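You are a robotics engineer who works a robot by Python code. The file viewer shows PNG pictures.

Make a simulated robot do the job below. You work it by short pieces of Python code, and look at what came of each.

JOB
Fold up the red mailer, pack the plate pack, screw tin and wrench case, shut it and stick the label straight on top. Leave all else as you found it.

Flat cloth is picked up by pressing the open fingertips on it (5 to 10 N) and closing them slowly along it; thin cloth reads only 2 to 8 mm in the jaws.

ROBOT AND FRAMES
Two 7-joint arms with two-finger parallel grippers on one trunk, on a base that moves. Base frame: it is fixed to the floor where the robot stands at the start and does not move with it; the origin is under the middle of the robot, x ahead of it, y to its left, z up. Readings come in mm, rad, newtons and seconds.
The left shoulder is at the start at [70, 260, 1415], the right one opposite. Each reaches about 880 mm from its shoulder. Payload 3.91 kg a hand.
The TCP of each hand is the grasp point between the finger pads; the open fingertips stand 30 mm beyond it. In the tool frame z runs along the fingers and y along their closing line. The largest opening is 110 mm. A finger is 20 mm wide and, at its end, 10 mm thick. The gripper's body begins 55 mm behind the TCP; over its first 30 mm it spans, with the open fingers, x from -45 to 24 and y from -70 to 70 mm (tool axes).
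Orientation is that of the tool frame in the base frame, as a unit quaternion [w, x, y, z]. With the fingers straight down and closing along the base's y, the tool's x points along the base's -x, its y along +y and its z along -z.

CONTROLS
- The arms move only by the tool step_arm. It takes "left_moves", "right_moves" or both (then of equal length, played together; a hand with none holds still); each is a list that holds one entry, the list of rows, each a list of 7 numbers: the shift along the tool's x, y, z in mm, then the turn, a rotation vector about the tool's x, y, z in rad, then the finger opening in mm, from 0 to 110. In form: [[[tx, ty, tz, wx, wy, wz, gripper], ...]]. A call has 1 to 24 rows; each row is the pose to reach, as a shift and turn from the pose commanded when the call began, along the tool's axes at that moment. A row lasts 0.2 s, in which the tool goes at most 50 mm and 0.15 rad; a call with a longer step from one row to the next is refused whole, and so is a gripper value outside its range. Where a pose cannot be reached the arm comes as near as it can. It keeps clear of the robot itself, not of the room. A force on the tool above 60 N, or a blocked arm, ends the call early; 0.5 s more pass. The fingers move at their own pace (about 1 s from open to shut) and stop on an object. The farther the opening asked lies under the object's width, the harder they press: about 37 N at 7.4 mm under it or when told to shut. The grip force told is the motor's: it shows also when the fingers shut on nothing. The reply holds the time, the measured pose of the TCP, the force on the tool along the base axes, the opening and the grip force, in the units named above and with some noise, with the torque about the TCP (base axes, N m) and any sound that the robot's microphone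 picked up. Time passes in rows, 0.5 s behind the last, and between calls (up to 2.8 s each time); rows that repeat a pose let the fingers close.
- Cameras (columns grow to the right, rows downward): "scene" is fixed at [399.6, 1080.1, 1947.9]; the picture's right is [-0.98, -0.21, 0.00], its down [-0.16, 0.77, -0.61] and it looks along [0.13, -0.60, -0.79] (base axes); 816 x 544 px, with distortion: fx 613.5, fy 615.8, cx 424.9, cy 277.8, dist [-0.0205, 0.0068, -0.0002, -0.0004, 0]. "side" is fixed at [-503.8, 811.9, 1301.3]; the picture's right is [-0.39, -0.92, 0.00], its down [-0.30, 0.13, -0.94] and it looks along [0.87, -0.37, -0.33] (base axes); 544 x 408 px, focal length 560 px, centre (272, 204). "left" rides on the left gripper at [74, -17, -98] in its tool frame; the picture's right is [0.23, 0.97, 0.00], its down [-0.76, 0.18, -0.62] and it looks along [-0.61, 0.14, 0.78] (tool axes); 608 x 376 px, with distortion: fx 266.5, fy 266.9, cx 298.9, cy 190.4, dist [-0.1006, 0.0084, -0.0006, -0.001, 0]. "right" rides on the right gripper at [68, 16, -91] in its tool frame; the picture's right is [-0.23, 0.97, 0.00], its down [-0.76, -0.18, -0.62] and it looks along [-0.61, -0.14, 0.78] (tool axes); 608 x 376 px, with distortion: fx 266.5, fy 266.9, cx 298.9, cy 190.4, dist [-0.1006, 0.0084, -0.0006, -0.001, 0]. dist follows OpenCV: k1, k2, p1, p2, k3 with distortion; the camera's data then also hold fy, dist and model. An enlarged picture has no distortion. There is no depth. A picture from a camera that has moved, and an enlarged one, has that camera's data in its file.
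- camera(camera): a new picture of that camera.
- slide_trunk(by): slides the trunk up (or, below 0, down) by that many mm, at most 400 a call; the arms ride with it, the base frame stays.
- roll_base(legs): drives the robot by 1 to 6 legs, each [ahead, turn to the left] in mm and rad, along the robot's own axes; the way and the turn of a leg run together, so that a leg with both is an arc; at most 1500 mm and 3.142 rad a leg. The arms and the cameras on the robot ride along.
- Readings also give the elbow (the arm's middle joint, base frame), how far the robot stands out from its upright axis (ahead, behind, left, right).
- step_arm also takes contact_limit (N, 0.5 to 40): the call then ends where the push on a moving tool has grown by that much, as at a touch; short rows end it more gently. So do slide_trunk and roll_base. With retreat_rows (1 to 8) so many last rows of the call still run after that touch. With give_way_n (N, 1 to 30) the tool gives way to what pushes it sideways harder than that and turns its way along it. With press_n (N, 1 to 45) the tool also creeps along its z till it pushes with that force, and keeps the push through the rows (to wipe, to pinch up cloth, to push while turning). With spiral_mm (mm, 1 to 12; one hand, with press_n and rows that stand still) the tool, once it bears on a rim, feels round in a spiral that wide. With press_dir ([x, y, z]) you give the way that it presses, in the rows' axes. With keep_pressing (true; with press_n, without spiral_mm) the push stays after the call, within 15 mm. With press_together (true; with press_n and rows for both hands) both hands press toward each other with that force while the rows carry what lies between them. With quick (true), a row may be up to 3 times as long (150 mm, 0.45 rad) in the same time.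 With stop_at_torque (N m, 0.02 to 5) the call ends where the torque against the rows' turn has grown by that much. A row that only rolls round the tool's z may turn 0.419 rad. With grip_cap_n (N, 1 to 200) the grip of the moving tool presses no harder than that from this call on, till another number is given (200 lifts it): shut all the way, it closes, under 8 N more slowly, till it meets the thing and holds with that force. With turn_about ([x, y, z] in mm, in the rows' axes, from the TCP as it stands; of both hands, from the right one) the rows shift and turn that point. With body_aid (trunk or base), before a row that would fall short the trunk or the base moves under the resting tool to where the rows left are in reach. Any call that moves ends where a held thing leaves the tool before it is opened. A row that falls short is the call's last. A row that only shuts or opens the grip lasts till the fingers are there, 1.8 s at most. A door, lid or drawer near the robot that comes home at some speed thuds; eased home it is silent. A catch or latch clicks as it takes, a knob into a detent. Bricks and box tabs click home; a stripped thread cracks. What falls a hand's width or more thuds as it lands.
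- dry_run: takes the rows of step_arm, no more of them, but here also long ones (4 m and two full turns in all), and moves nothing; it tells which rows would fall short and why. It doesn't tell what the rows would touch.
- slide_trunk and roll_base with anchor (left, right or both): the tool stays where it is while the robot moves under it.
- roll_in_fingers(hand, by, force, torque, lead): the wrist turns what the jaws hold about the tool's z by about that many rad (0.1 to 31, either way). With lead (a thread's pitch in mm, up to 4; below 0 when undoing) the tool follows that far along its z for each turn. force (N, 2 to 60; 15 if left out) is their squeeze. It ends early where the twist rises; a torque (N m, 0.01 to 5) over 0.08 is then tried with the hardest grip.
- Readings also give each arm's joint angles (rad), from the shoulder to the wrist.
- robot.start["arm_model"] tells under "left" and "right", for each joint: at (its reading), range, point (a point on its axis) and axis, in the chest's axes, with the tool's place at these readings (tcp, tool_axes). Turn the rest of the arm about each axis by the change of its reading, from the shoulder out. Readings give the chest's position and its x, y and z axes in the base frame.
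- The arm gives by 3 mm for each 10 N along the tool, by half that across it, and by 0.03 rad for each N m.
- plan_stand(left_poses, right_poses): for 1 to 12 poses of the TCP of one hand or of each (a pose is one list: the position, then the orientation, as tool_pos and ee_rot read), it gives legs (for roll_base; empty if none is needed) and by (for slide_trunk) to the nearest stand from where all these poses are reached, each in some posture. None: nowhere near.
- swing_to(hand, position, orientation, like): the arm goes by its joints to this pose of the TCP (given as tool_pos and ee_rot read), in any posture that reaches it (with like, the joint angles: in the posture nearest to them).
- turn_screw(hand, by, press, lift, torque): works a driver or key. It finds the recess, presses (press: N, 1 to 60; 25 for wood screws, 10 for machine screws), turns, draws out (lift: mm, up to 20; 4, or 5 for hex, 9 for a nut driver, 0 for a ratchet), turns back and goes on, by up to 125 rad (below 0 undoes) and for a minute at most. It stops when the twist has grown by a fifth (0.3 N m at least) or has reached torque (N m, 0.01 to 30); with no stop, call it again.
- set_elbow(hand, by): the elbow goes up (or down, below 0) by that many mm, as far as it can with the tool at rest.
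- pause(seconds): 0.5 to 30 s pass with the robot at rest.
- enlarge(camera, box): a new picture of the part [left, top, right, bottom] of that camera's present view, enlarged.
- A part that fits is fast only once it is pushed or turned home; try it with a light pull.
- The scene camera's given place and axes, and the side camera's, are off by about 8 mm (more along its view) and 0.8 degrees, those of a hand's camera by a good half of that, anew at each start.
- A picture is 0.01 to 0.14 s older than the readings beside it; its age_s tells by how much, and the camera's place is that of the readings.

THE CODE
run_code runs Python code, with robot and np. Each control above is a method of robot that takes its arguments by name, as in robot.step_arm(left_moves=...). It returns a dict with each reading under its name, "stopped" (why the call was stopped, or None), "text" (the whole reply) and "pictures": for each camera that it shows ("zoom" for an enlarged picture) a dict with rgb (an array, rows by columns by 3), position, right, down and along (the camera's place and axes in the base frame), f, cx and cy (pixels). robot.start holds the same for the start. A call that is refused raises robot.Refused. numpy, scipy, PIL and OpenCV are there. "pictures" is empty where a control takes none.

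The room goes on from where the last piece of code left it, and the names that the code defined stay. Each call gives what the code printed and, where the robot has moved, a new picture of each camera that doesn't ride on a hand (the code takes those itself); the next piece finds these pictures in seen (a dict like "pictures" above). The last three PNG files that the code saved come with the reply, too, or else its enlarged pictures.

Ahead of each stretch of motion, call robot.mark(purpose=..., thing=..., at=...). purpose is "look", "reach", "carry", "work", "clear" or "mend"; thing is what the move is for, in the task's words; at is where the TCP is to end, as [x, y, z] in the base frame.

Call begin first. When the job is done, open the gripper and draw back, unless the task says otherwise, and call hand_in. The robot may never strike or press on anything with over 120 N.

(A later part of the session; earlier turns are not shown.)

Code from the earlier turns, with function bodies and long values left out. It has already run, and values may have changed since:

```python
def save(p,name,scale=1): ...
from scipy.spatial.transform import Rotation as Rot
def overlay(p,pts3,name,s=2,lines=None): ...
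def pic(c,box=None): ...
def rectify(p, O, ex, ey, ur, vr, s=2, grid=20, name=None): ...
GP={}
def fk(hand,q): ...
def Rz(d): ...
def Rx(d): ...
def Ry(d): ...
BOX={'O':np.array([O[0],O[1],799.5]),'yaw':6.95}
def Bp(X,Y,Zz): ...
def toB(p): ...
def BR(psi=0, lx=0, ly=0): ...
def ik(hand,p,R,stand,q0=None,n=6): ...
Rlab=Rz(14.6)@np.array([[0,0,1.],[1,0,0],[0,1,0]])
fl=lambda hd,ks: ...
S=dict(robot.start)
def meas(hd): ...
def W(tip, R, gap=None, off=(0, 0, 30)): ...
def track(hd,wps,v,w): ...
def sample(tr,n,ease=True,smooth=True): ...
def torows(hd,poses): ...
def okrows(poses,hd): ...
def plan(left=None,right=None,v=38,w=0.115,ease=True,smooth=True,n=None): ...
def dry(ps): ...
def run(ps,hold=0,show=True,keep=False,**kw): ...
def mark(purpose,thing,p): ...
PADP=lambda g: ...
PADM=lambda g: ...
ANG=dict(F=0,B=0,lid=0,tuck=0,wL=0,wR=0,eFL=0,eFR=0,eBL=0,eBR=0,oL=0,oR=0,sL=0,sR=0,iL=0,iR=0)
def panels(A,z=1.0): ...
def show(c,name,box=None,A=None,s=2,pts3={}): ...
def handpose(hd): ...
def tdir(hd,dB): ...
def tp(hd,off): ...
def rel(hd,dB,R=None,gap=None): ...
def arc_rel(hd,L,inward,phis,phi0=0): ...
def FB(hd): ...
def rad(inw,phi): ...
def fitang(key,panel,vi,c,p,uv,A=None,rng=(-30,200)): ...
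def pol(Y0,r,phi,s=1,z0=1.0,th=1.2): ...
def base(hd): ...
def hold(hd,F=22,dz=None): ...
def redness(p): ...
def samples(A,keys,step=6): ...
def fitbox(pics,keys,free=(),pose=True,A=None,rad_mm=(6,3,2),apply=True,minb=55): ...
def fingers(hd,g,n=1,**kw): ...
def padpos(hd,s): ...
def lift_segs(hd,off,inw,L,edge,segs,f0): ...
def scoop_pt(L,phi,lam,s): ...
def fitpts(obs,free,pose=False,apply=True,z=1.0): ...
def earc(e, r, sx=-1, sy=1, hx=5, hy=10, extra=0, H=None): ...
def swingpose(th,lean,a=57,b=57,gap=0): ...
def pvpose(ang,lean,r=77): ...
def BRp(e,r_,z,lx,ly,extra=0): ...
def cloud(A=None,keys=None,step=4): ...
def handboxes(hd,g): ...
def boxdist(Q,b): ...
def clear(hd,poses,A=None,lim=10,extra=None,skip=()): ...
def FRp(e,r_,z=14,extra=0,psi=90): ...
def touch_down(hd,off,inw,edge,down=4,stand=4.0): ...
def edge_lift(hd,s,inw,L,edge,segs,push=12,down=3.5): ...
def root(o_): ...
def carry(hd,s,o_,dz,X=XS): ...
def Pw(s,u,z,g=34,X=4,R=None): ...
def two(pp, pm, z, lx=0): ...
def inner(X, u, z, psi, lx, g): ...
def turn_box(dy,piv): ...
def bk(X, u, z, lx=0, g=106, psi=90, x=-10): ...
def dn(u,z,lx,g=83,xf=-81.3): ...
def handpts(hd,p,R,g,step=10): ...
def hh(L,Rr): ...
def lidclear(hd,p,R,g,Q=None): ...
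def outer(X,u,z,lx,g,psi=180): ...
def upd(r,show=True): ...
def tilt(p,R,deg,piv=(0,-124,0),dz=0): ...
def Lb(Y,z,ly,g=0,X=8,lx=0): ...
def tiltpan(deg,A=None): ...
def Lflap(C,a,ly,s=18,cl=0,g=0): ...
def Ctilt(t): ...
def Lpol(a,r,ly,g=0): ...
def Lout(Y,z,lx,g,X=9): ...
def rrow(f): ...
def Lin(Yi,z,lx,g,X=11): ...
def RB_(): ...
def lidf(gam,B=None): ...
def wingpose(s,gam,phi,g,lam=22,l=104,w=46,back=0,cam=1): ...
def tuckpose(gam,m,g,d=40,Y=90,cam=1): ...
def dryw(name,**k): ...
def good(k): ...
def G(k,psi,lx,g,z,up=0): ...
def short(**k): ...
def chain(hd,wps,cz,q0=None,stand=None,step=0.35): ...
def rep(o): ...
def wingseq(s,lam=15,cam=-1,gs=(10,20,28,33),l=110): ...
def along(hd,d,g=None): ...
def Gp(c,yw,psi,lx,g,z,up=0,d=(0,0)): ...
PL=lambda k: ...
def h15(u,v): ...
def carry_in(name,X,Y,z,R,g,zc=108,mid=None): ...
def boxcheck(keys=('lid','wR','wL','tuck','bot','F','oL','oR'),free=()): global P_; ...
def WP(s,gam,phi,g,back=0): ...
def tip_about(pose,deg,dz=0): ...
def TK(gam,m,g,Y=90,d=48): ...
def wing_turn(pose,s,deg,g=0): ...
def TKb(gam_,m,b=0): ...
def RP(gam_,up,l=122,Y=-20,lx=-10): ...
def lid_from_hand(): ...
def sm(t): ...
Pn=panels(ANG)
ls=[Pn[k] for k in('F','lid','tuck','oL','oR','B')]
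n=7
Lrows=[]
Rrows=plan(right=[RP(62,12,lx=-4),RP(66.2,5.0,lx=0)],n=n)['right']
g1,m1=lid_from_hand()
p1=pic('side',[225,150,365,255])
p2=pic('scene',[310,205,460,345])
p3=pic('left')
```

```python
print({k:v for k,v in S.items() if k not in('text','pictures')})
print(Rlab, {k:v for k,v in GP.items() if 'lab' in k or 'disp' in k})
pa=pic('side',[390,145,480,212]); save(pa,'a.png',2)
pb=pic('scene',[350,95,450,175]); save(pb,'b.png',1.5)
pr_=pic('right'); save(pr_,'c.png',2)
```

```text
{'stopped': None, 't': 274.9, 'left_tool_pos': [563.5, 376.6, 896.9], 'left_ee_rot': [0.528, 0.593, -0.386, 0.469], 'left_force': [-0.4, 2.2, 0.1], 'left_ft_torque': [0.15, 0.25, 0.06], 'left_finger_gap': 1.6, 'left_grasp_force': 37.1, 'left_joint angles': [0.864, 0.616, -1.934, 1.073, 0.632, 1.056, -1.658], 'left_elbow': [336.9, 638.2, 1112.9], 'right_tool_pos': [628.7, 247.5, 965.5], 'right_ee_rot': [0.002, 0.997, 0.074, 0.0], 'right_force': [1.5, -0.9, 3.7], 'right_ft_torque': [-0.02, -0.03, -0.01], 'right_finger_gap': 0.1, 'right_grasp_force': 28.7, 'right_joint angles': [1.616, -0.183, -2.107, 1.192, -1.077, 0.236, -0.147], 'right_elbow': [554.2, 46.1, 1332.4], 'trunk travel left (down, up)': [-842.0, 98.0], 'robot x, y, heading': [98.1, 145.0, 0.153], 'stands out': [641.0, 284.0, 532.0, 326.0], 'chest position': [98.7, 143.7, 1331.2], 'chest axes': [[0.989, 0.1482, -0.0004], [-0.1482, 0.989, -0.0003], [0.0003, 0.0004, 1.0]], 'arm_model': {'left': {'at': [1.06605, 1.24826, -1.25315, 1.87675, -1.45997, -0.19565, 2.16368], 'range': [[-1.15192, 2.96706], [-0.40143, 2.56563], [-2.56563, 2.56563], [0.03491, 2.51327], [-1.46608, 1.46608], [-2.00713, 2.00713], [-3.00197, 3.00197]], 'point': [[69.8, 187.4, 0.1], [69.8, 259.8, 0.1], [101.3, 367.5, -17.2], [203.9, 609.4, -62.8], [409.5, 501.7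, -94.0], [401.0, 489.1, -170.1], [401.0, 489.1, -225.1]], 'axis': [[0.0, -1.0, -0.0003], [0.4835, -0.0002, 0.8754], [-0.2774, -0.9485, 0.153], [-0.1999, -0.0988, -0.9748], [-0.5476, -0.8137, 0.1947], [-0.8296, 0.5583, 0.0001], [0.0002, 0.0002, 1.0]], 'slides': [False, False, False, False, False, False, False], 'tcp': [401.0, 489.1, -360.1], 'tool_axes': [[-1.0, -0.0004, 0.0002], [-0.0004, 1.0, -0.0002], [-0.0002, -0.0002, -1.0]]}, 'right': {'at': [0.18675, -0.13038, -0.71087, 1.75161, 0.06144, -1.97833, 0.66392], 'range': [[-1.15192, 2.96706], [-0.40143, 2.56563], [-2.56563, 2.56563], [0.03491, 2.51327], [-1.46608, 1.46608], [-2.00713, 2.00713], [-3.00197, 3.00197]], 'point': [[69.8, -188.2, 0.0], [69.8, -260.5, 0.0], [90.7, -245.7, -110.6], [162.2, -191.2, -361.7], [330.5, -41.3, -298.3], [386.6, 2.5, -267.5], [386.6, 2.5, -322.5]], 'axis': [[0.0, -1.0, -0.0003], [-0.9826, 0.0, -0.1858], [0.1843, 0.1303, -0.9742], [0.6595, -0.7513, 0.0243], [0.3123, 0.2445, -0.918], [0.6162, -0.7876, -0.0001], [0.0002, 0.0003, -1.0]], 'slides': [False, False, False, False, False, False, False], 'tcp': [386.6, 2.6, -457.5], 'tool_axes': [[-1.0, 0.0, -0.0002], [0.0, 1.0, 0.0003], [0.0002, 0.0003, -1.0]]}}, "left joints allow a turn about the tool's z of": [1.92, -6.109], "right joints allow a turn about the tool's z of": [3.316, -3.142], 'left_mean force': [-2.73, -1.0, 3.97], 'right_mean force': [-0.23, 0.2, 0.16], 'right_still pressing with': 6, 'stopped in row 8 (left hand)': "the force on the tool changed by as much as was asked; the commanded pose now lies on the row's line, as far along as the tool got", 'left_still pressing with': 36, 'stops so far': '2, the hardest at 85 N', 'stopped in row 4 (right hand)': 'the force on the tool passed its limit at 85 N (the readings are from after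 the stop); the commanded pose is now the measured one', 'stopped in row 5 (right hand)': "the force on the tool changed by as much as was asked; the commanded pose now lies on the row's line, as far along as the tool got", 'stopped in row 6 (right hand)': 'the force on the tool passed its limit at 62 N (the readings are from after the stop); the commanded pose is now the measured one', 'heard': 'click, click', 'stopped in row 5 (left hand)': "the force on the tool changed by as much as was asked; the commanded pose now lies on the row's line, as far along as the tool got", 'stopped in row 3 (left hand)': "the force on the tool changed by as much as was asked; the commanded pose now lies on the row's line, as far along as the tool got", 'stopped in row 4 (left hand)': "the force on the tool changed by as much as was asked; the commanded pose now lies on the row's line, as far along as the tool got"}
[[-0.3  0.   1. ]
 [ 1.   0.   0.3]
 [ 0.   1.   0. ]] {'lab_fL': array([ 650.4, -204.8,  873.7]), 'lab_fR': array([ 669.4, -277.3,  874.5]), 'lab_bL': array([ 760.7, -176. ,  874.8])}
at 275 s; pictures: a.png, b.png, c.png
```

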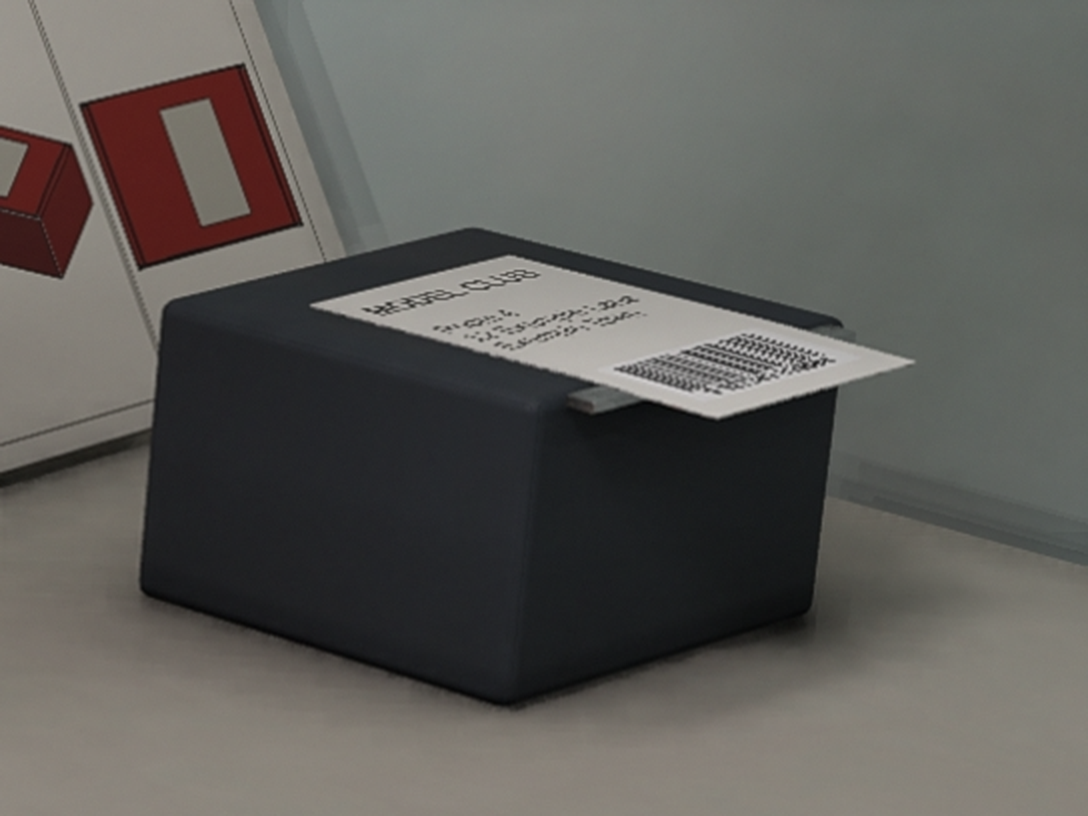

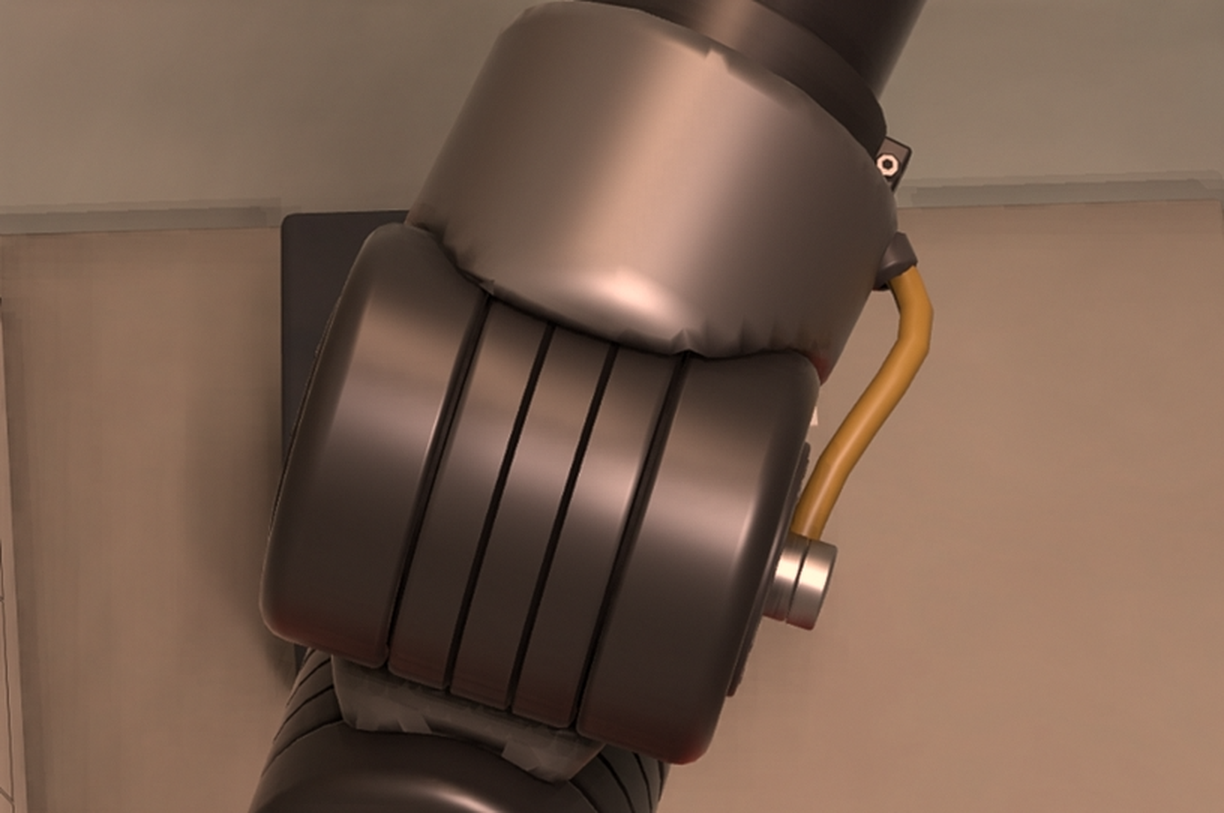

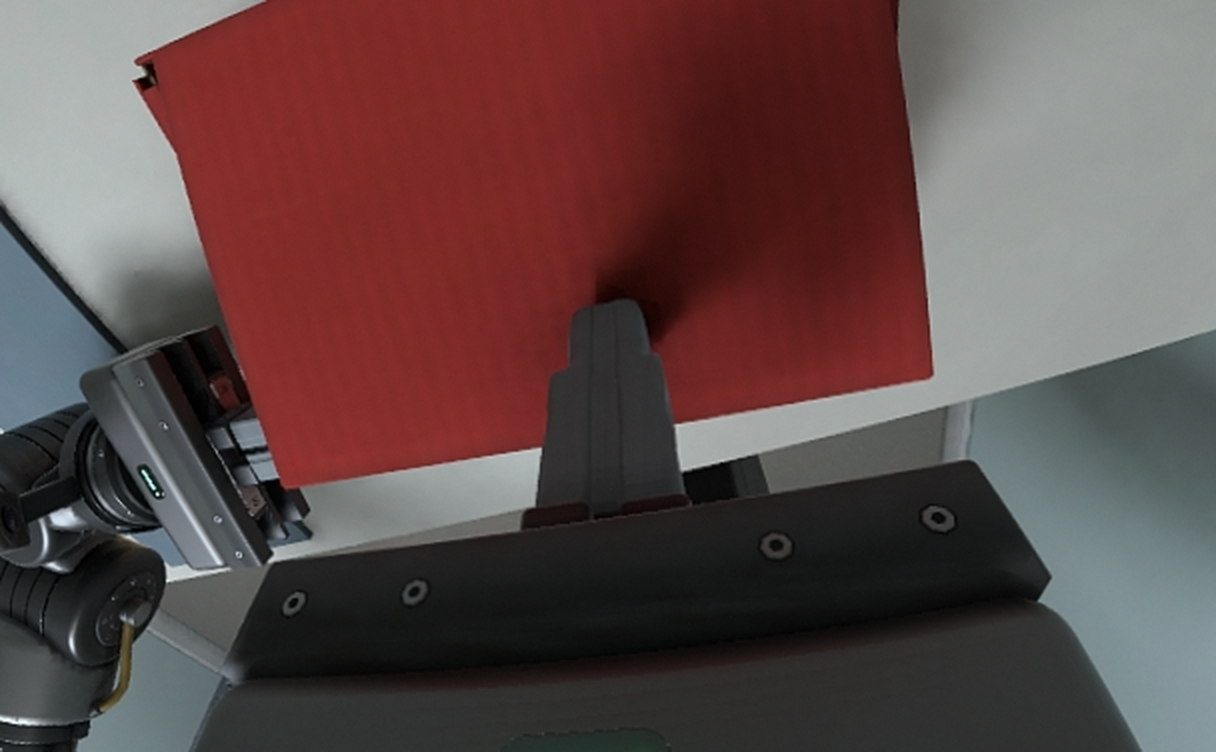

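```python
def Rh(yaw,pitch=0,flip=False,delta=0):
    # level pinch: label frame (yaw, pitch down), hand turned by delta in the label's plane
    M=np.array([[0,0,1.],[1,0,0],[0,1,0]])
    return Rz(yaw)@Ry(pitch)@Rz(delta)@M@(Rz(180) if flip else np.eye(3))
labF=(GP['lab_fL']+GP['lab_fR'])/2
def labA(delta,flip,back=0,up=0,pitch=0):
    R=Rh(14.6,pitch,flip,delta); return (labF+Rz(14.6)@np.array([15.,0,0])-R[:,2]*(30+back)+[0,0,up],R,0)
def labB(delta,flip,up=0,pitch=10):
    R=Rh(BOX['yaw'],pitch,flip,delta); return (Bp(-32,0,98+up)-R[:,2]*30,R,0)
import time
t0=time.time()
for cz in(1331,1200,1100):
  for delta in(0,25):
    for flip in(False,True):
        st=(98.4,144.3,8.6,cz); o=[]
        for w_ in(labA(delta,flip,50),labA(delta,flip),labB(delta,flip)):
            q,e,m,P=ik('right',w_[0],w_[1],st,q0=o[-1][0] if o else None,n=6 if not o else 1); o.append((q,e,m,P))
        print(cz,delta,flip,' | '.join('e%.0f m%.2f'%(e,m) for q,e,m,P in o),o[1][0].round(1),o[2][0].round(1),'elb',o[1][3][3].round(),o[2][3][3].round())
print(time.time()-t0)
def qt(w_): return list(map(float,w_[0]))+list(map(float,np.roll(Rot.from_matrix(w_[1]).as_quat(),1)))
for delta in(0,25):
  for flip in(False,True):
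    print(delta,flip,robot.plan_stand(right_poses=[qt(labA(delta,flip,50)),qt(labA(delta,flip)),qt(labB(delta,flip))])['text'][:300])
```

```text
1331 0 False e0 m0.76 | e0 m0.71 | e0 m0.19 [-0.2  0.3  0.4  1.4 -0.4  0.4  1.8] [ 0.1 -0.2 -1.   1.4  1.  -0.1  1.5] elb [ 179. -236.  976.] [235.   9. 969.]
1331 0 True e0 m0.67 | e0 m0.87 | e0 m0.19 [-0.2  0.8 -0.5  1.4  0.6  0.3 -0.7] [ 0.1 -0.2 -1.   1.3  1.1 -0.2 -1.6] elb [ 223. -354. 1047.] [239.   8. 969.]
1331 25 False e0 m0.85 | e0 m0.85 | e0 m0.52 [-0.1  0.7  0.   1.1 -0.6  0.8  1.9] [ 0.1  0.1 -1.   1.6  0.5 -0.2  1.8] elb [ 255. -338. 1037.] [ 274. -110.  957.]
1331 25 True e0 m0.91 | e0 m1.00 | e0 m0.57 [ 0.   0.9 -0.7  1.1  0.5  0.8 -0.5] [ 0.2  0.2 -1.2  1.6  0.7 -0.3 -1.3] elb [ 279. -378. 1079.] [ 305. -122.  965.]
1200 0 False e0 m0.55 | e0 m0.62 | e0 m0.11 [-0.4  0.6  0.2  1.9 -0.1  0.   2.2] [ 0.1 -0.3 -1.   1.8  1.1 -0.3  1.1] elb [ 154. -333.  902.] [232.  35. 847.]
1200 0 True e0 m0.55 | e0 m0.63 | e0 m0.12 [-0.3  0.4  0.5  1.9 -0.4  0.  -1.1] [ 0.1 -0.3 -1.   1.8  1.1 -0.3 -2. ] elb [ 157. -266.  861.] [235.  34. 847.]
1200 25 False e0 m0.71 | e0 m0.68 | e0 m0.46 [-0.2  0.7  0.4  1.6 -0.8  0.5  2.1] [ 0.1  0.1 -0.9  2.   0.6 -0.6  1.5] elb [ 215. -345.  908.] [278. -91. 827.]
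1200 25 True e0 m0.70 | e0 m0.85 | e0 m0.54 [-0.   1.2 -0.8  1.6  0.6  0.5 -0.4] [ 0.3  0.2 -1.1  2.   0.8 -0.7 -1.5] elb [ 277. -447. 1057.] [ 328. -114.  841.]
1100 0 False e0 m0.31 | e0 m0.39 | e0 m0.00 [-0.3  1.3 -0.5  2.1  0.8 -0.2  2.5] [ 0.2 -0.4 -1.   2.   1.4 -0.5  0.7] elb [ 258. -464.  996.] [268.  81. 774.]
1100 0 True e0 m0.30 | e0 m0.38 | e0 m0.00 [-0.2  0.4  0.6  2.1 -0.6 -0.2 -0.8] [ 0.2 -0.4 -1.   2.   1.4 -0.5 -2.4] elb [ 180. -284.  767.] [268.  81. 774.]
1100 25 False e0 m0.08 | e0 m0.17 | e0 m0.34 [-0.3  1.5 -0.5  1.8  0.6  0.4  2.8] [ 0.3 -0.  -1.   2.2  0.9 -0.9  1.3] elb [ 274. -472. 1040.] [338. -53. 747.]
1100 25 True e0 m0.54 | e0 m0.68 | e0 m0.34 [ 0.1  1.5 -0.9  1.8  0.7  0.3 -0.3] [ 0.3 -0.  -1.1  2.2  0.9 -0.9 -1.9] elb [ 285. -471. 1051.] [341. -54. 748.]
13.893736839294434
0 False legs: []
by: 0.0
0 True legs: []
by: 0.0
25 False legs: []
by: -100.0
25 True legs: []
by: -100.0
at 275 s; pictures: scene, side
```

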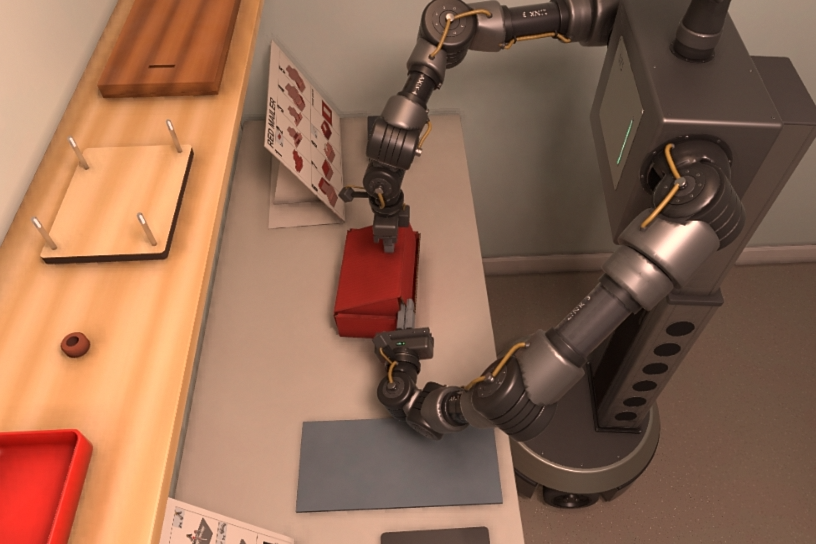

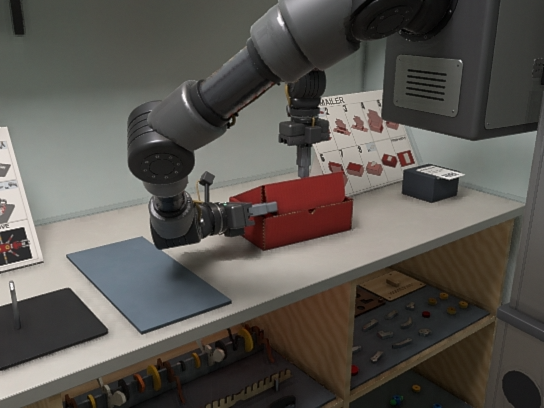

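```python
def RLp(p,roll=0,yaw=0):
    a=np.radians(p); z=np.array([0,-np.cos(a),-np.sin(a)]); x=np.array([0,-np.sin(a),np.cos(a)])
    return RB_()@Rz(yaw)@np.c_[x,np.cross(z,x),z]@Rz(roll)
pL,RLc=base('left')
out1=(pL+RB_()@np.array([-1.5,14,0.8]),RLc,8); out2=(pL+RB_()@np.array([-1.5,45,3]),RLc,8)
for pitch,yw in((40,0),(45,15),(50,25),(55,0)):
    wait=W((10,205,135),RLp(25,0,yw*0.6),8)
    pr1=W((45,0,100),RLp(pitch,0,yw),8); pr2=W((45,0,78),RLp(pitch,0,yw),8); pr3=W((-35,0,78),RLp(pitch,0,yw),8)
    o=chain('left',[out1,out2,wait,pr1,pr2,pr3],1331,stand=(98.4,144.3,0.150))
    print(pitch,yw,short(left=[out1,out2,wait,pr1,pr2,pr3]),rep(o),[x[3][3].round().tolist() for x in o[2::2]])
```

```text
40 0 ok 0.86 0.82 0.63 0.72 0.71 0.69  qend [1.1, 0.5, -1.7, 1.4, -0.5, 0.3, -2.3] [[361.0, 693.0, 1225.0], [449.0, 563.0, 1196.0]]
45 15 ok 0.86 0.82 0.70 0.86 0.84 0.86  qend [1.0, 0.6, -1.5, 1.6, -0.6, -0.1, -2.1] [[326.0, 714.0, 1214.0], [427.0, 590.0, 1179.0]]
50 25 ok 0.86 0.82 0.73 0.80 0.83 0.81  qend [1.0, 0.5, -1.5, 1.7, -0.7, -0.4, -2.0] [[304.0, 724.0, 1206.0], [423.0, 590.0, 1170.0]]
55 0 ok 0.86 0.82 0.63 0.71 0.68 0.72  qend [1.2, 0.4, -1.7, 1.5, -0.7, 0.1, -2.2] [[361.0, 693.0, 1225.0], [469.0, 540.0, 1223.0]]
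at 275 s; pictures: scene, side
```

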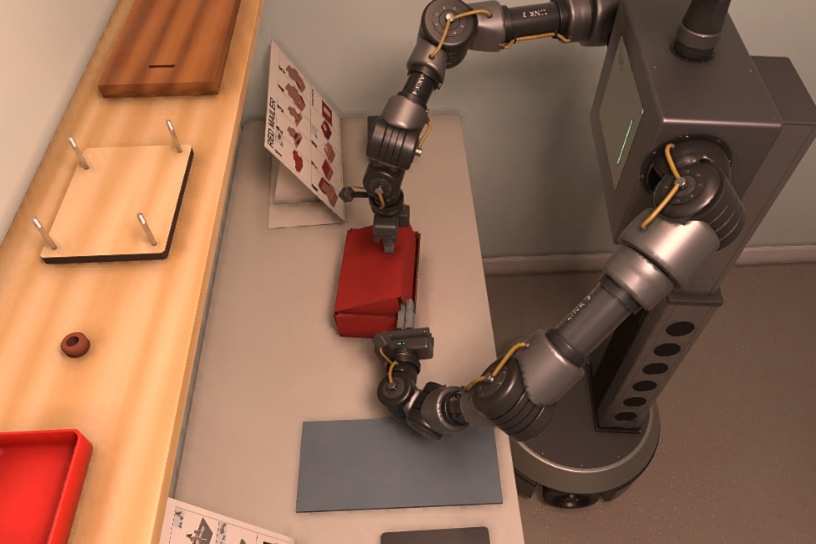

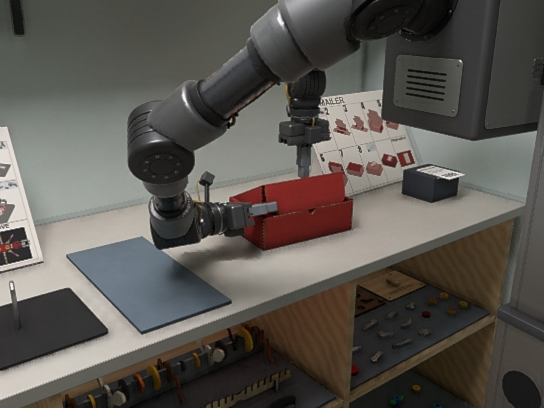

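```python
wait=W((-10,195,125),RLp(18),8)
ps=plan(left=[out1,out2,wait],v=30)
rows=[(pL,RLc,8)]+ps['left']
clear('left',rows[1:],lim=5)
print(len(rows))
mark('clear','red mailer tuck flap',wait[0])
r=run({'left':rows},keep=True)
p1=pic('side',[225,150,365,255]); save(p1,'a.png',2)
p2=pic('scene',[310,205,460,345]); save(p2,'b.png',1.5)
p3=pic('left'); save(p3,'c.png',2)
x=fitbox([p1,p2],['lid','tuck','bot','F','oL','oR','B'],free=('lid','B','F'),rad_mm=(5,3,2),apply=False)
```

```text
left near: fing-wL 1@0, fing-tuck 3@0
7
t 277.8 stopped: None
  left B tcp [-12.  223.3 133.2] tip [-12.  194.7 124.1] F [ 0.6 -0.2 -0.2] gap 7.4 0.1 q [1.19, 0.73, -2.25, 1.05, 0.58, 1.06, -1.83]
  right B tcp [-21.4 -19.4 164.7] tip [-21.3 -19.5 134.7] F [ 2.3 -0.5  2. ] gap 0.1 28.6 q [1.62, -0.18, -2.11, 1.19, -1.08, 0.23, -0.14]
  >> left joints allow a turn about the tool's z of: [1.92, -6.283] | stops so far: 2, the hardest at 85 N
fit dX 2.4 dY 0.2 dyaw -0.44 {'lid': np.float64(70.8), 'B': np.float64(85.2), 'F': np.float64(86.9)} n [197, 237] mad 0.36
at 278 s; pictures: scene, side, a.png, b.png, c.png
```

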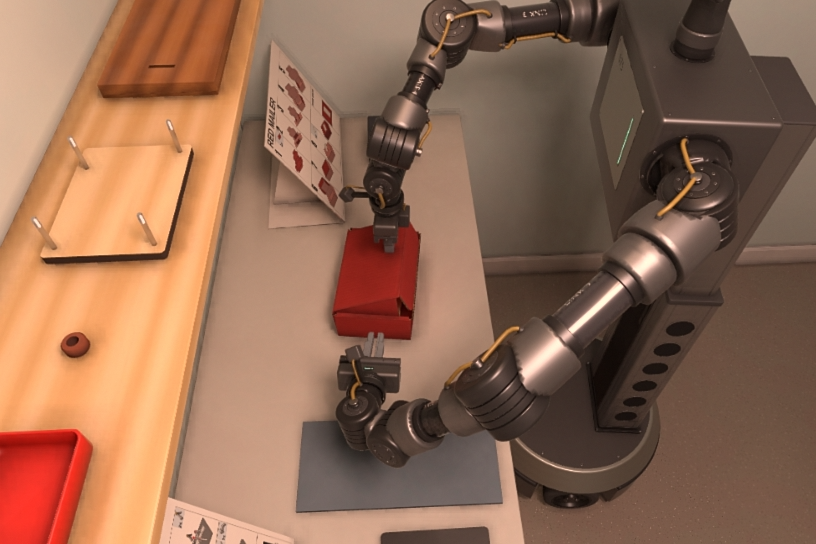

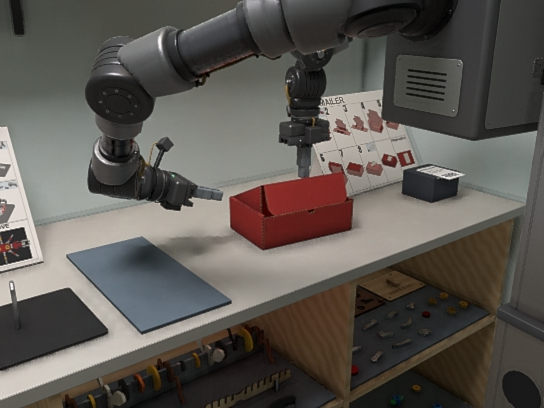

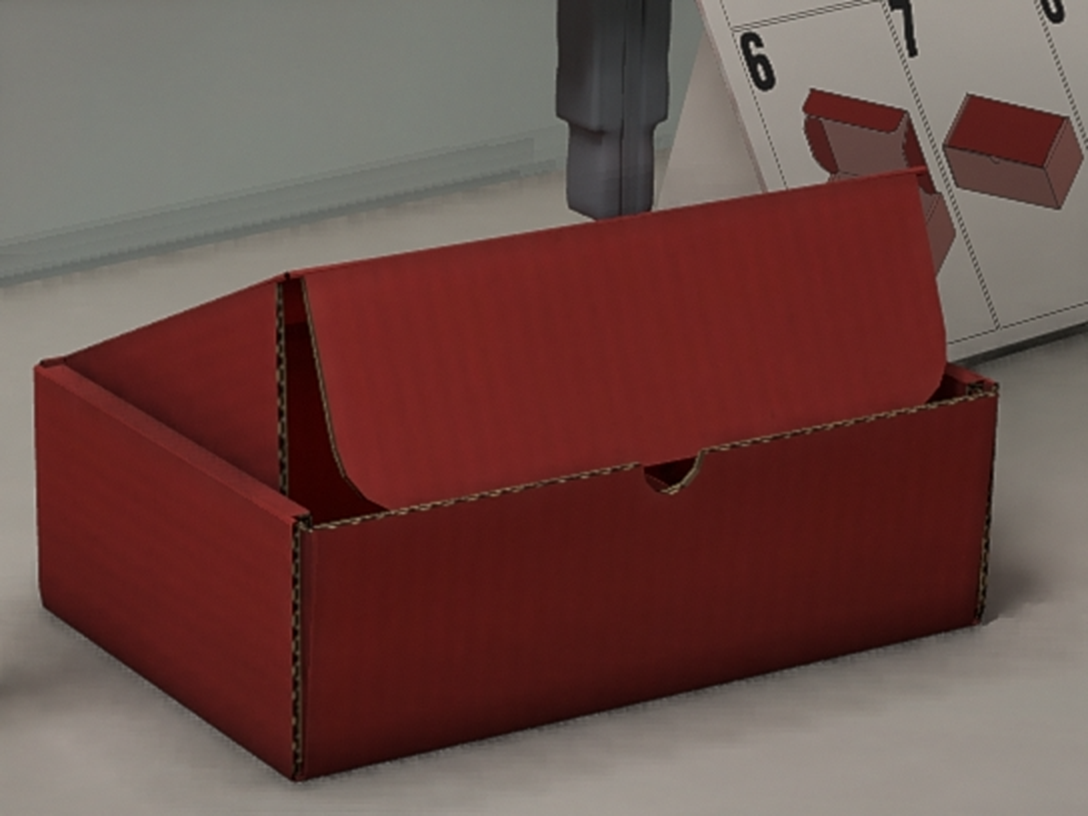

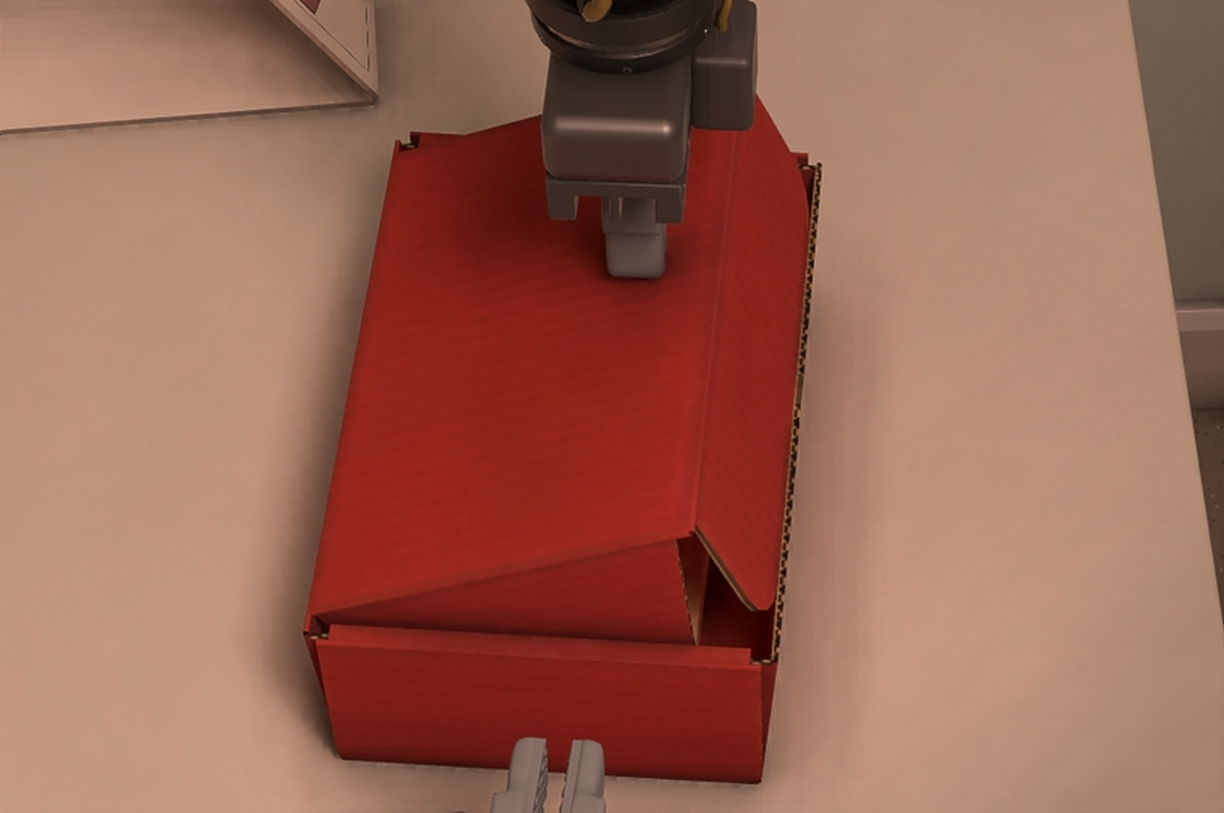

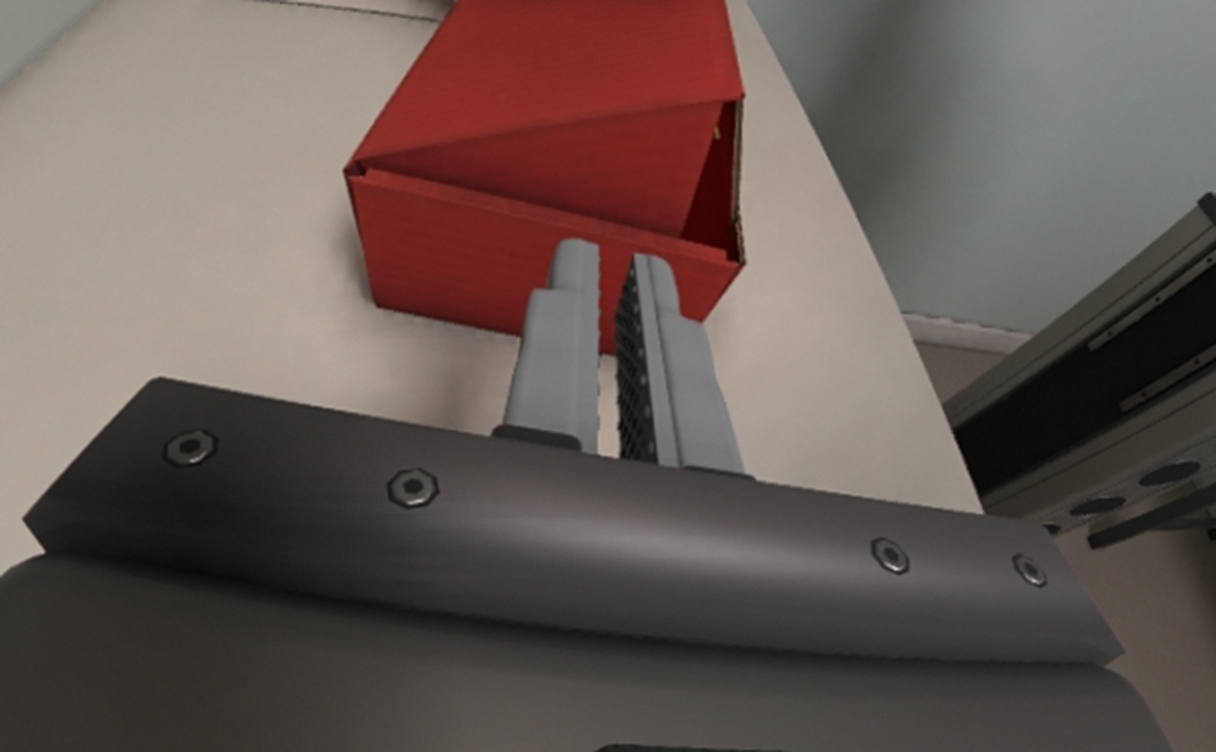

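```python
x=fitbox([p1,p2],['lid','tuck','bot','F','oL','oR','B'],free=('lid','B','F'),rad_mm=(5,3,2),apply=True)
pR,RRc=base('right'); tip=toB(pR+30*RRc[:,2]); H,_,_=lidf(0)
c=tip+[-8.5,0,0]; v=c-H; rad_l=np.hypot(v[0],v[2]); a0=np.degrees(np.arctan2(v[2],-v[0])); print(tip.round(1),H.round(1),rad_l,a0)
rows=[]; n=10
for i in range(1,n+1):
    f=i/n; a=np.radians(a0+(-1.6-a0)*f)
    q=H+np.array([-rad_l*np.cos(a)+8.5-1.0*f,0,rad_l*np.sin(a)]); q[1]=tip[1]
    rows.append((Bp(*q)-30*RRc[:,2],RRc,0))
print(q.round(1))
mark('work','red mailer lid',rows[-1][0])
r=run({'right':rows},keep=True,contact_limit=10)
p1=pic('side',[225,150,365,255]); save(p1,'a.png',2)
p2=pic('scene',[310,205,460,345]); save(p2,'b.png',1.5)
p3=pic('left'); save(p3,'c.png',2)
```

```text
fit dX 2.4 dY 0.2 dyaw -0.44 {'lid': np.float64(70.8), 'B': np.float64(85.2), 'F': np.float64(86.9)} n [197, 237] mad 0.36
[-25.8 -20.4 134.4] [85.6  0.  79.7] 131.85844507281902 24.520787370685916
[-38.7 -20.4  76. ]
t 280.7 stopped: None
  left B tcp [-16.3 223.3 133.2] tip [-16.1 194.8 124.1] F [ 0.4 -0.4  1. ] gap 7.4 0.0 q [1.19, 0.73, -2.25, 1.05, 0.58, 1.06, -1.83]
  right B tcp [-39.2 -19.5 109. ] tip [-39.2 -19.5  79. ] F [-0.6  1.8  2.7] gap 0.1 28.8 q [1.5, -0.2, -2.15, 1.16, -1.02, 0.16, -0.15]
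  >> right joints allow a turn about the tool's z of: [3.491, -3.142] | stops so far: 2, the hardest at 85 N
at 281 s; pictures: scene, side, a.png, b.png, c.png
```

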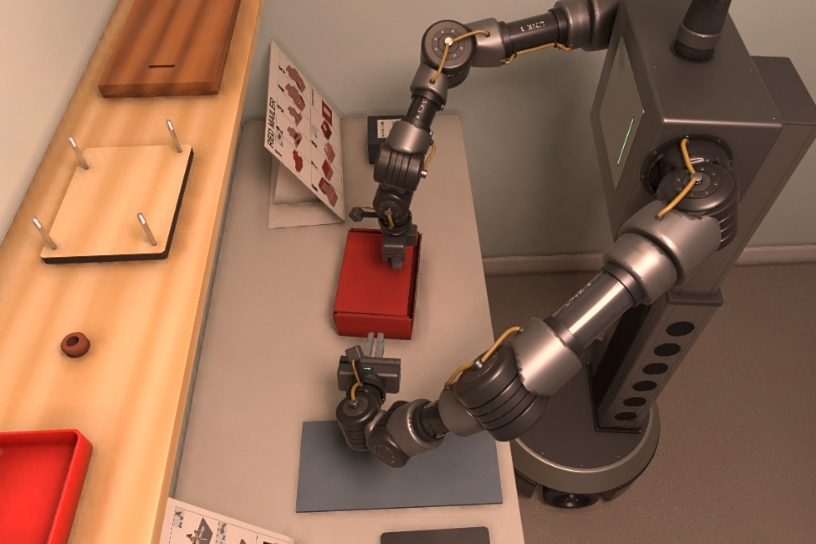

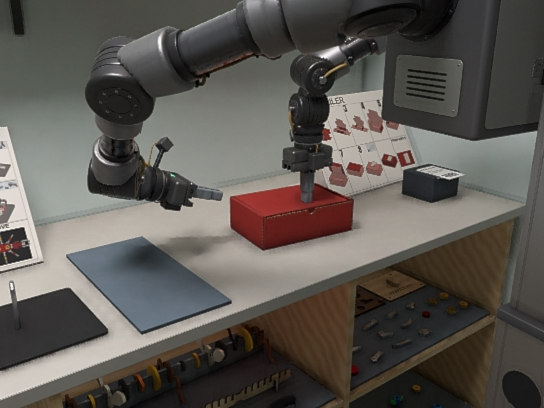

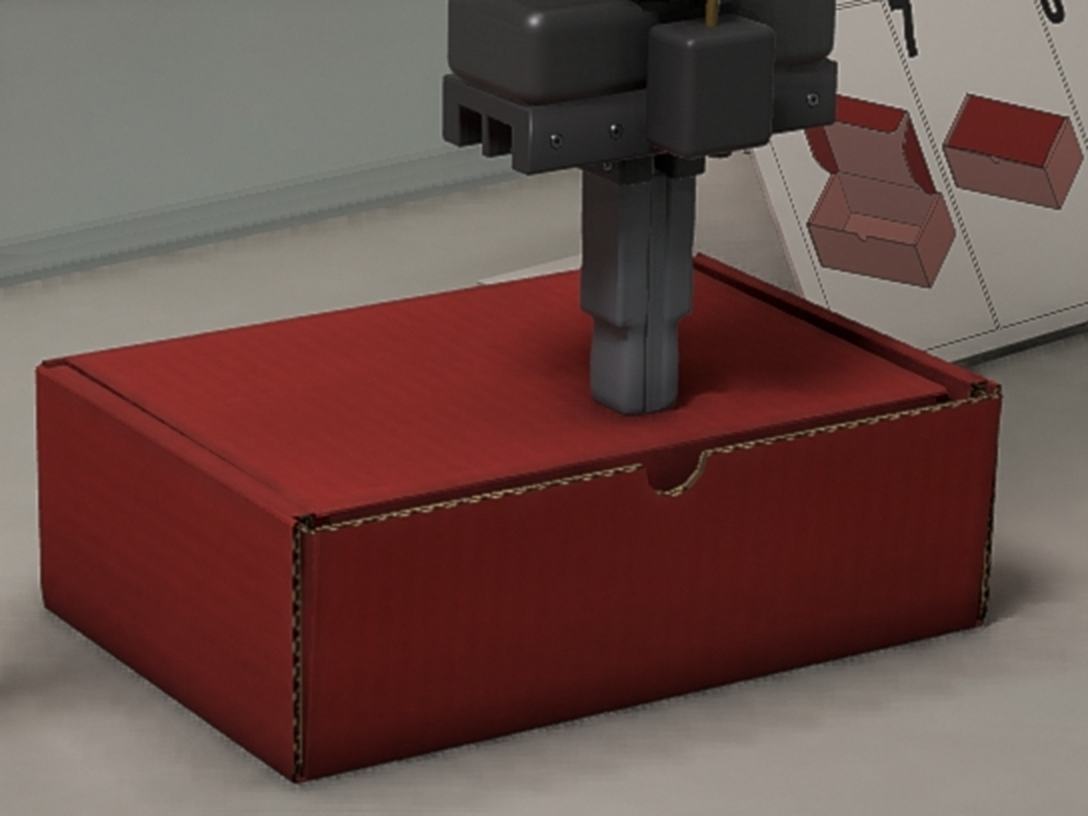

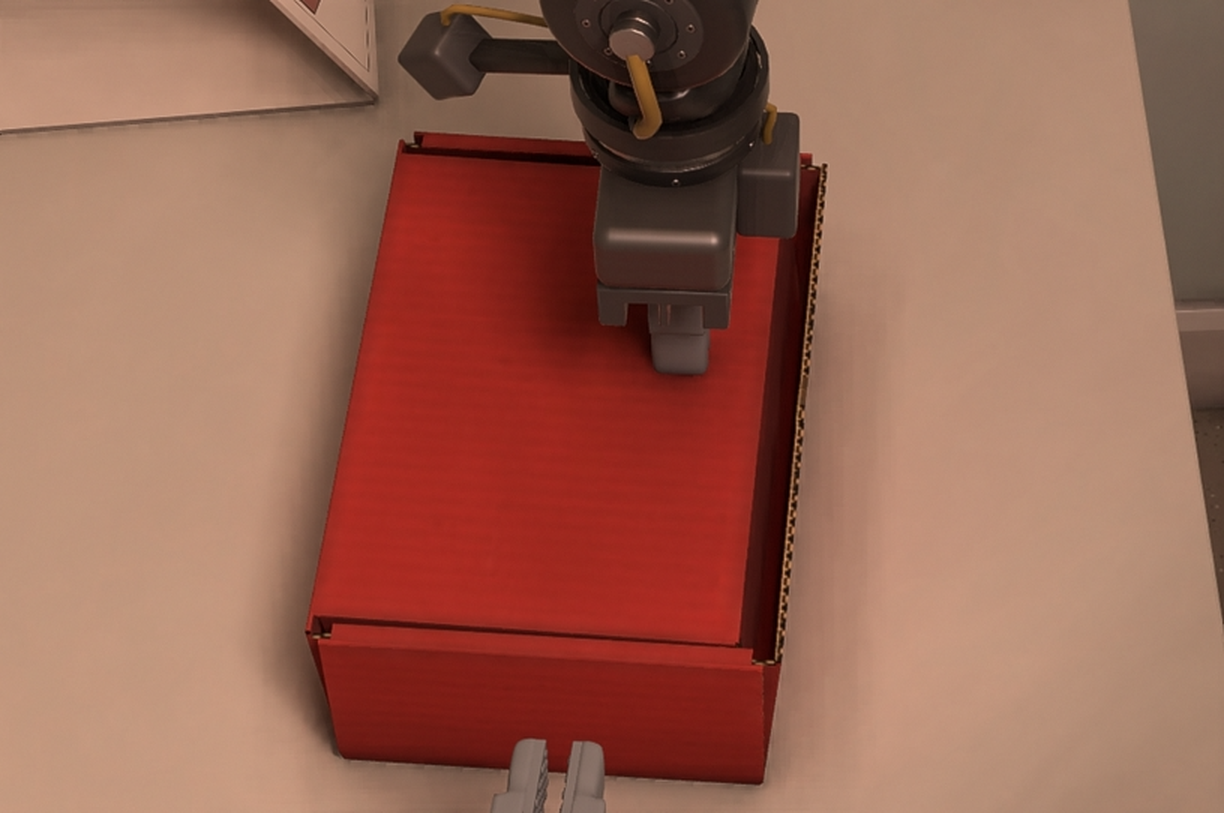

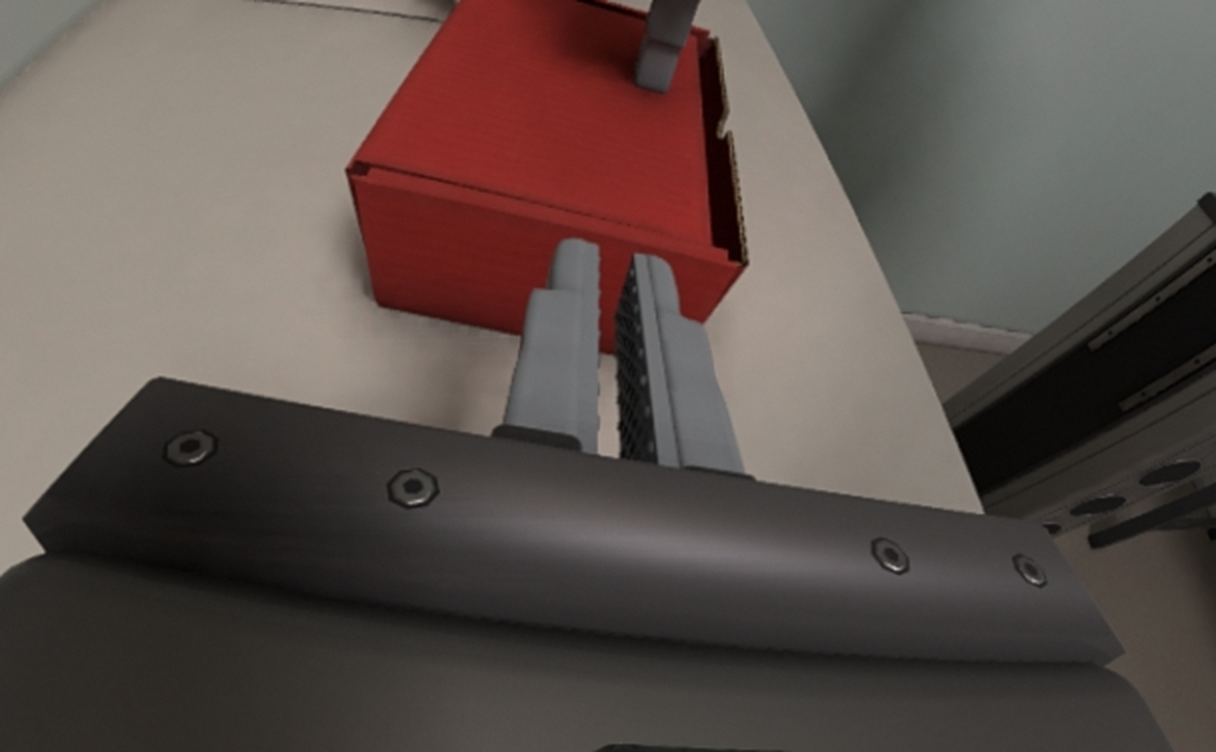

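```python
from scipy.spatial.transform import Slerp
def interp(wps,step=0.3):
    out=[]
    for a,b in zip(wps[:-1],wps[1:]):
        rv=Rot.from_matrix(a[1].T@b[1]).as_rotvec(); n=max(1,int(np.ceil(max(np.linalg.norm(rv)/step,np.linalg.norm(a[0]-b[0])/120))))
        for i in range(1,n+1): out.append((a[0]+(b[0]-a[0])*i/n,a[1]@Rot.from_rotvec(rv*i/n).as_matrix(),b[2]))
    return out
pR,RRc=base('right'); up1=(pR+[0,0,60],RRc,0)
for flip in(False,True):
    A_=labA(0,flip,60,15); print(flip,'angle',np.degrees(Rot.from_matrix(RRc.T@A_[1]).magnitude()))
    rv=Rot.from_matrix(RRc.T@A_[1]).as_rotvec()
    for via,f in(((560,50,1020),0.4),((560,-100,1020),0.35),((560,-200,1000),0.2),((520,-150,960),0.5),((560,100,1000),0.7)):
        wps=[up1,(np.array(via,float),RRc@Rot.from_rotvec(rv*f).as_matrix(),0),A_,labA(0,flip)]
        L=[up1]+interp(wps); print(via,f,len(L),short(right=L[:24]))
    print('   ',rep(chain('right',wps,1331,stand=(98.4,144.3,0.150))))
```

```text
False angle 123.79573687008383
(560, 50, 1020) 0.4 10 row 5, 6, 7, 8, 9, 10 (row 5: joint 3, 5 at its end ; short by 38.0 mm and 0.14 rad; another posture of the arm reaches the last pose
(560, -100, 1020) 0.35 10 row 5, 6, 7, 8, 9, 10 (row 5: joint 3, 4, 5 at its end ; short by 33.0 mm and 0.227 rad; another posture of the arm reaches the last pose
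(560, -200, 1000) 0.2 12 row 8, 9, 10, 11, 12 (row 8: the arm can't take that pose from this posture; short by 24.0 mm and 0.314 rad; another posture of the arm reaches the last pose
(520, -150, 960) 0.5 10 row 4, 5, 6, 7, 8, 9, 10 (row 4: joint 3, 5 at its end ; short by 7.0 mm and 0.017 rad; another posture of the arm reaches the last pose
(560, 100, 1000) 0.7 12 row 6, 7, 8, 9, 10, 11, 12 (row 6: joint 2, 5 at its end ; short by 26.0 mm and 0.244 rad; another posture of the arm reaches the last pose
    0.26 0.00! 0.00! 0.00!  qend [1.0, 0.5, -2.6, 1.3, -1.5, -2.0, -0.5]
True angle 116.34442860815118
(560, 50, 1020) 0.4 10 ok
(560, -100, 1020) 0.35 10 ok
(560, -200, 1000) 0.2 12 ok
(520, -150, 960) 0.5 10 ok
(560, 100, 1000) 0.7 11 ok
    0.26 0.22 0.76 0.87  qend [-0.2, 0.8, -0.5, 1.4, 0.6, 0.3, -0.7]
at 281 s; pictures: scene, side
```

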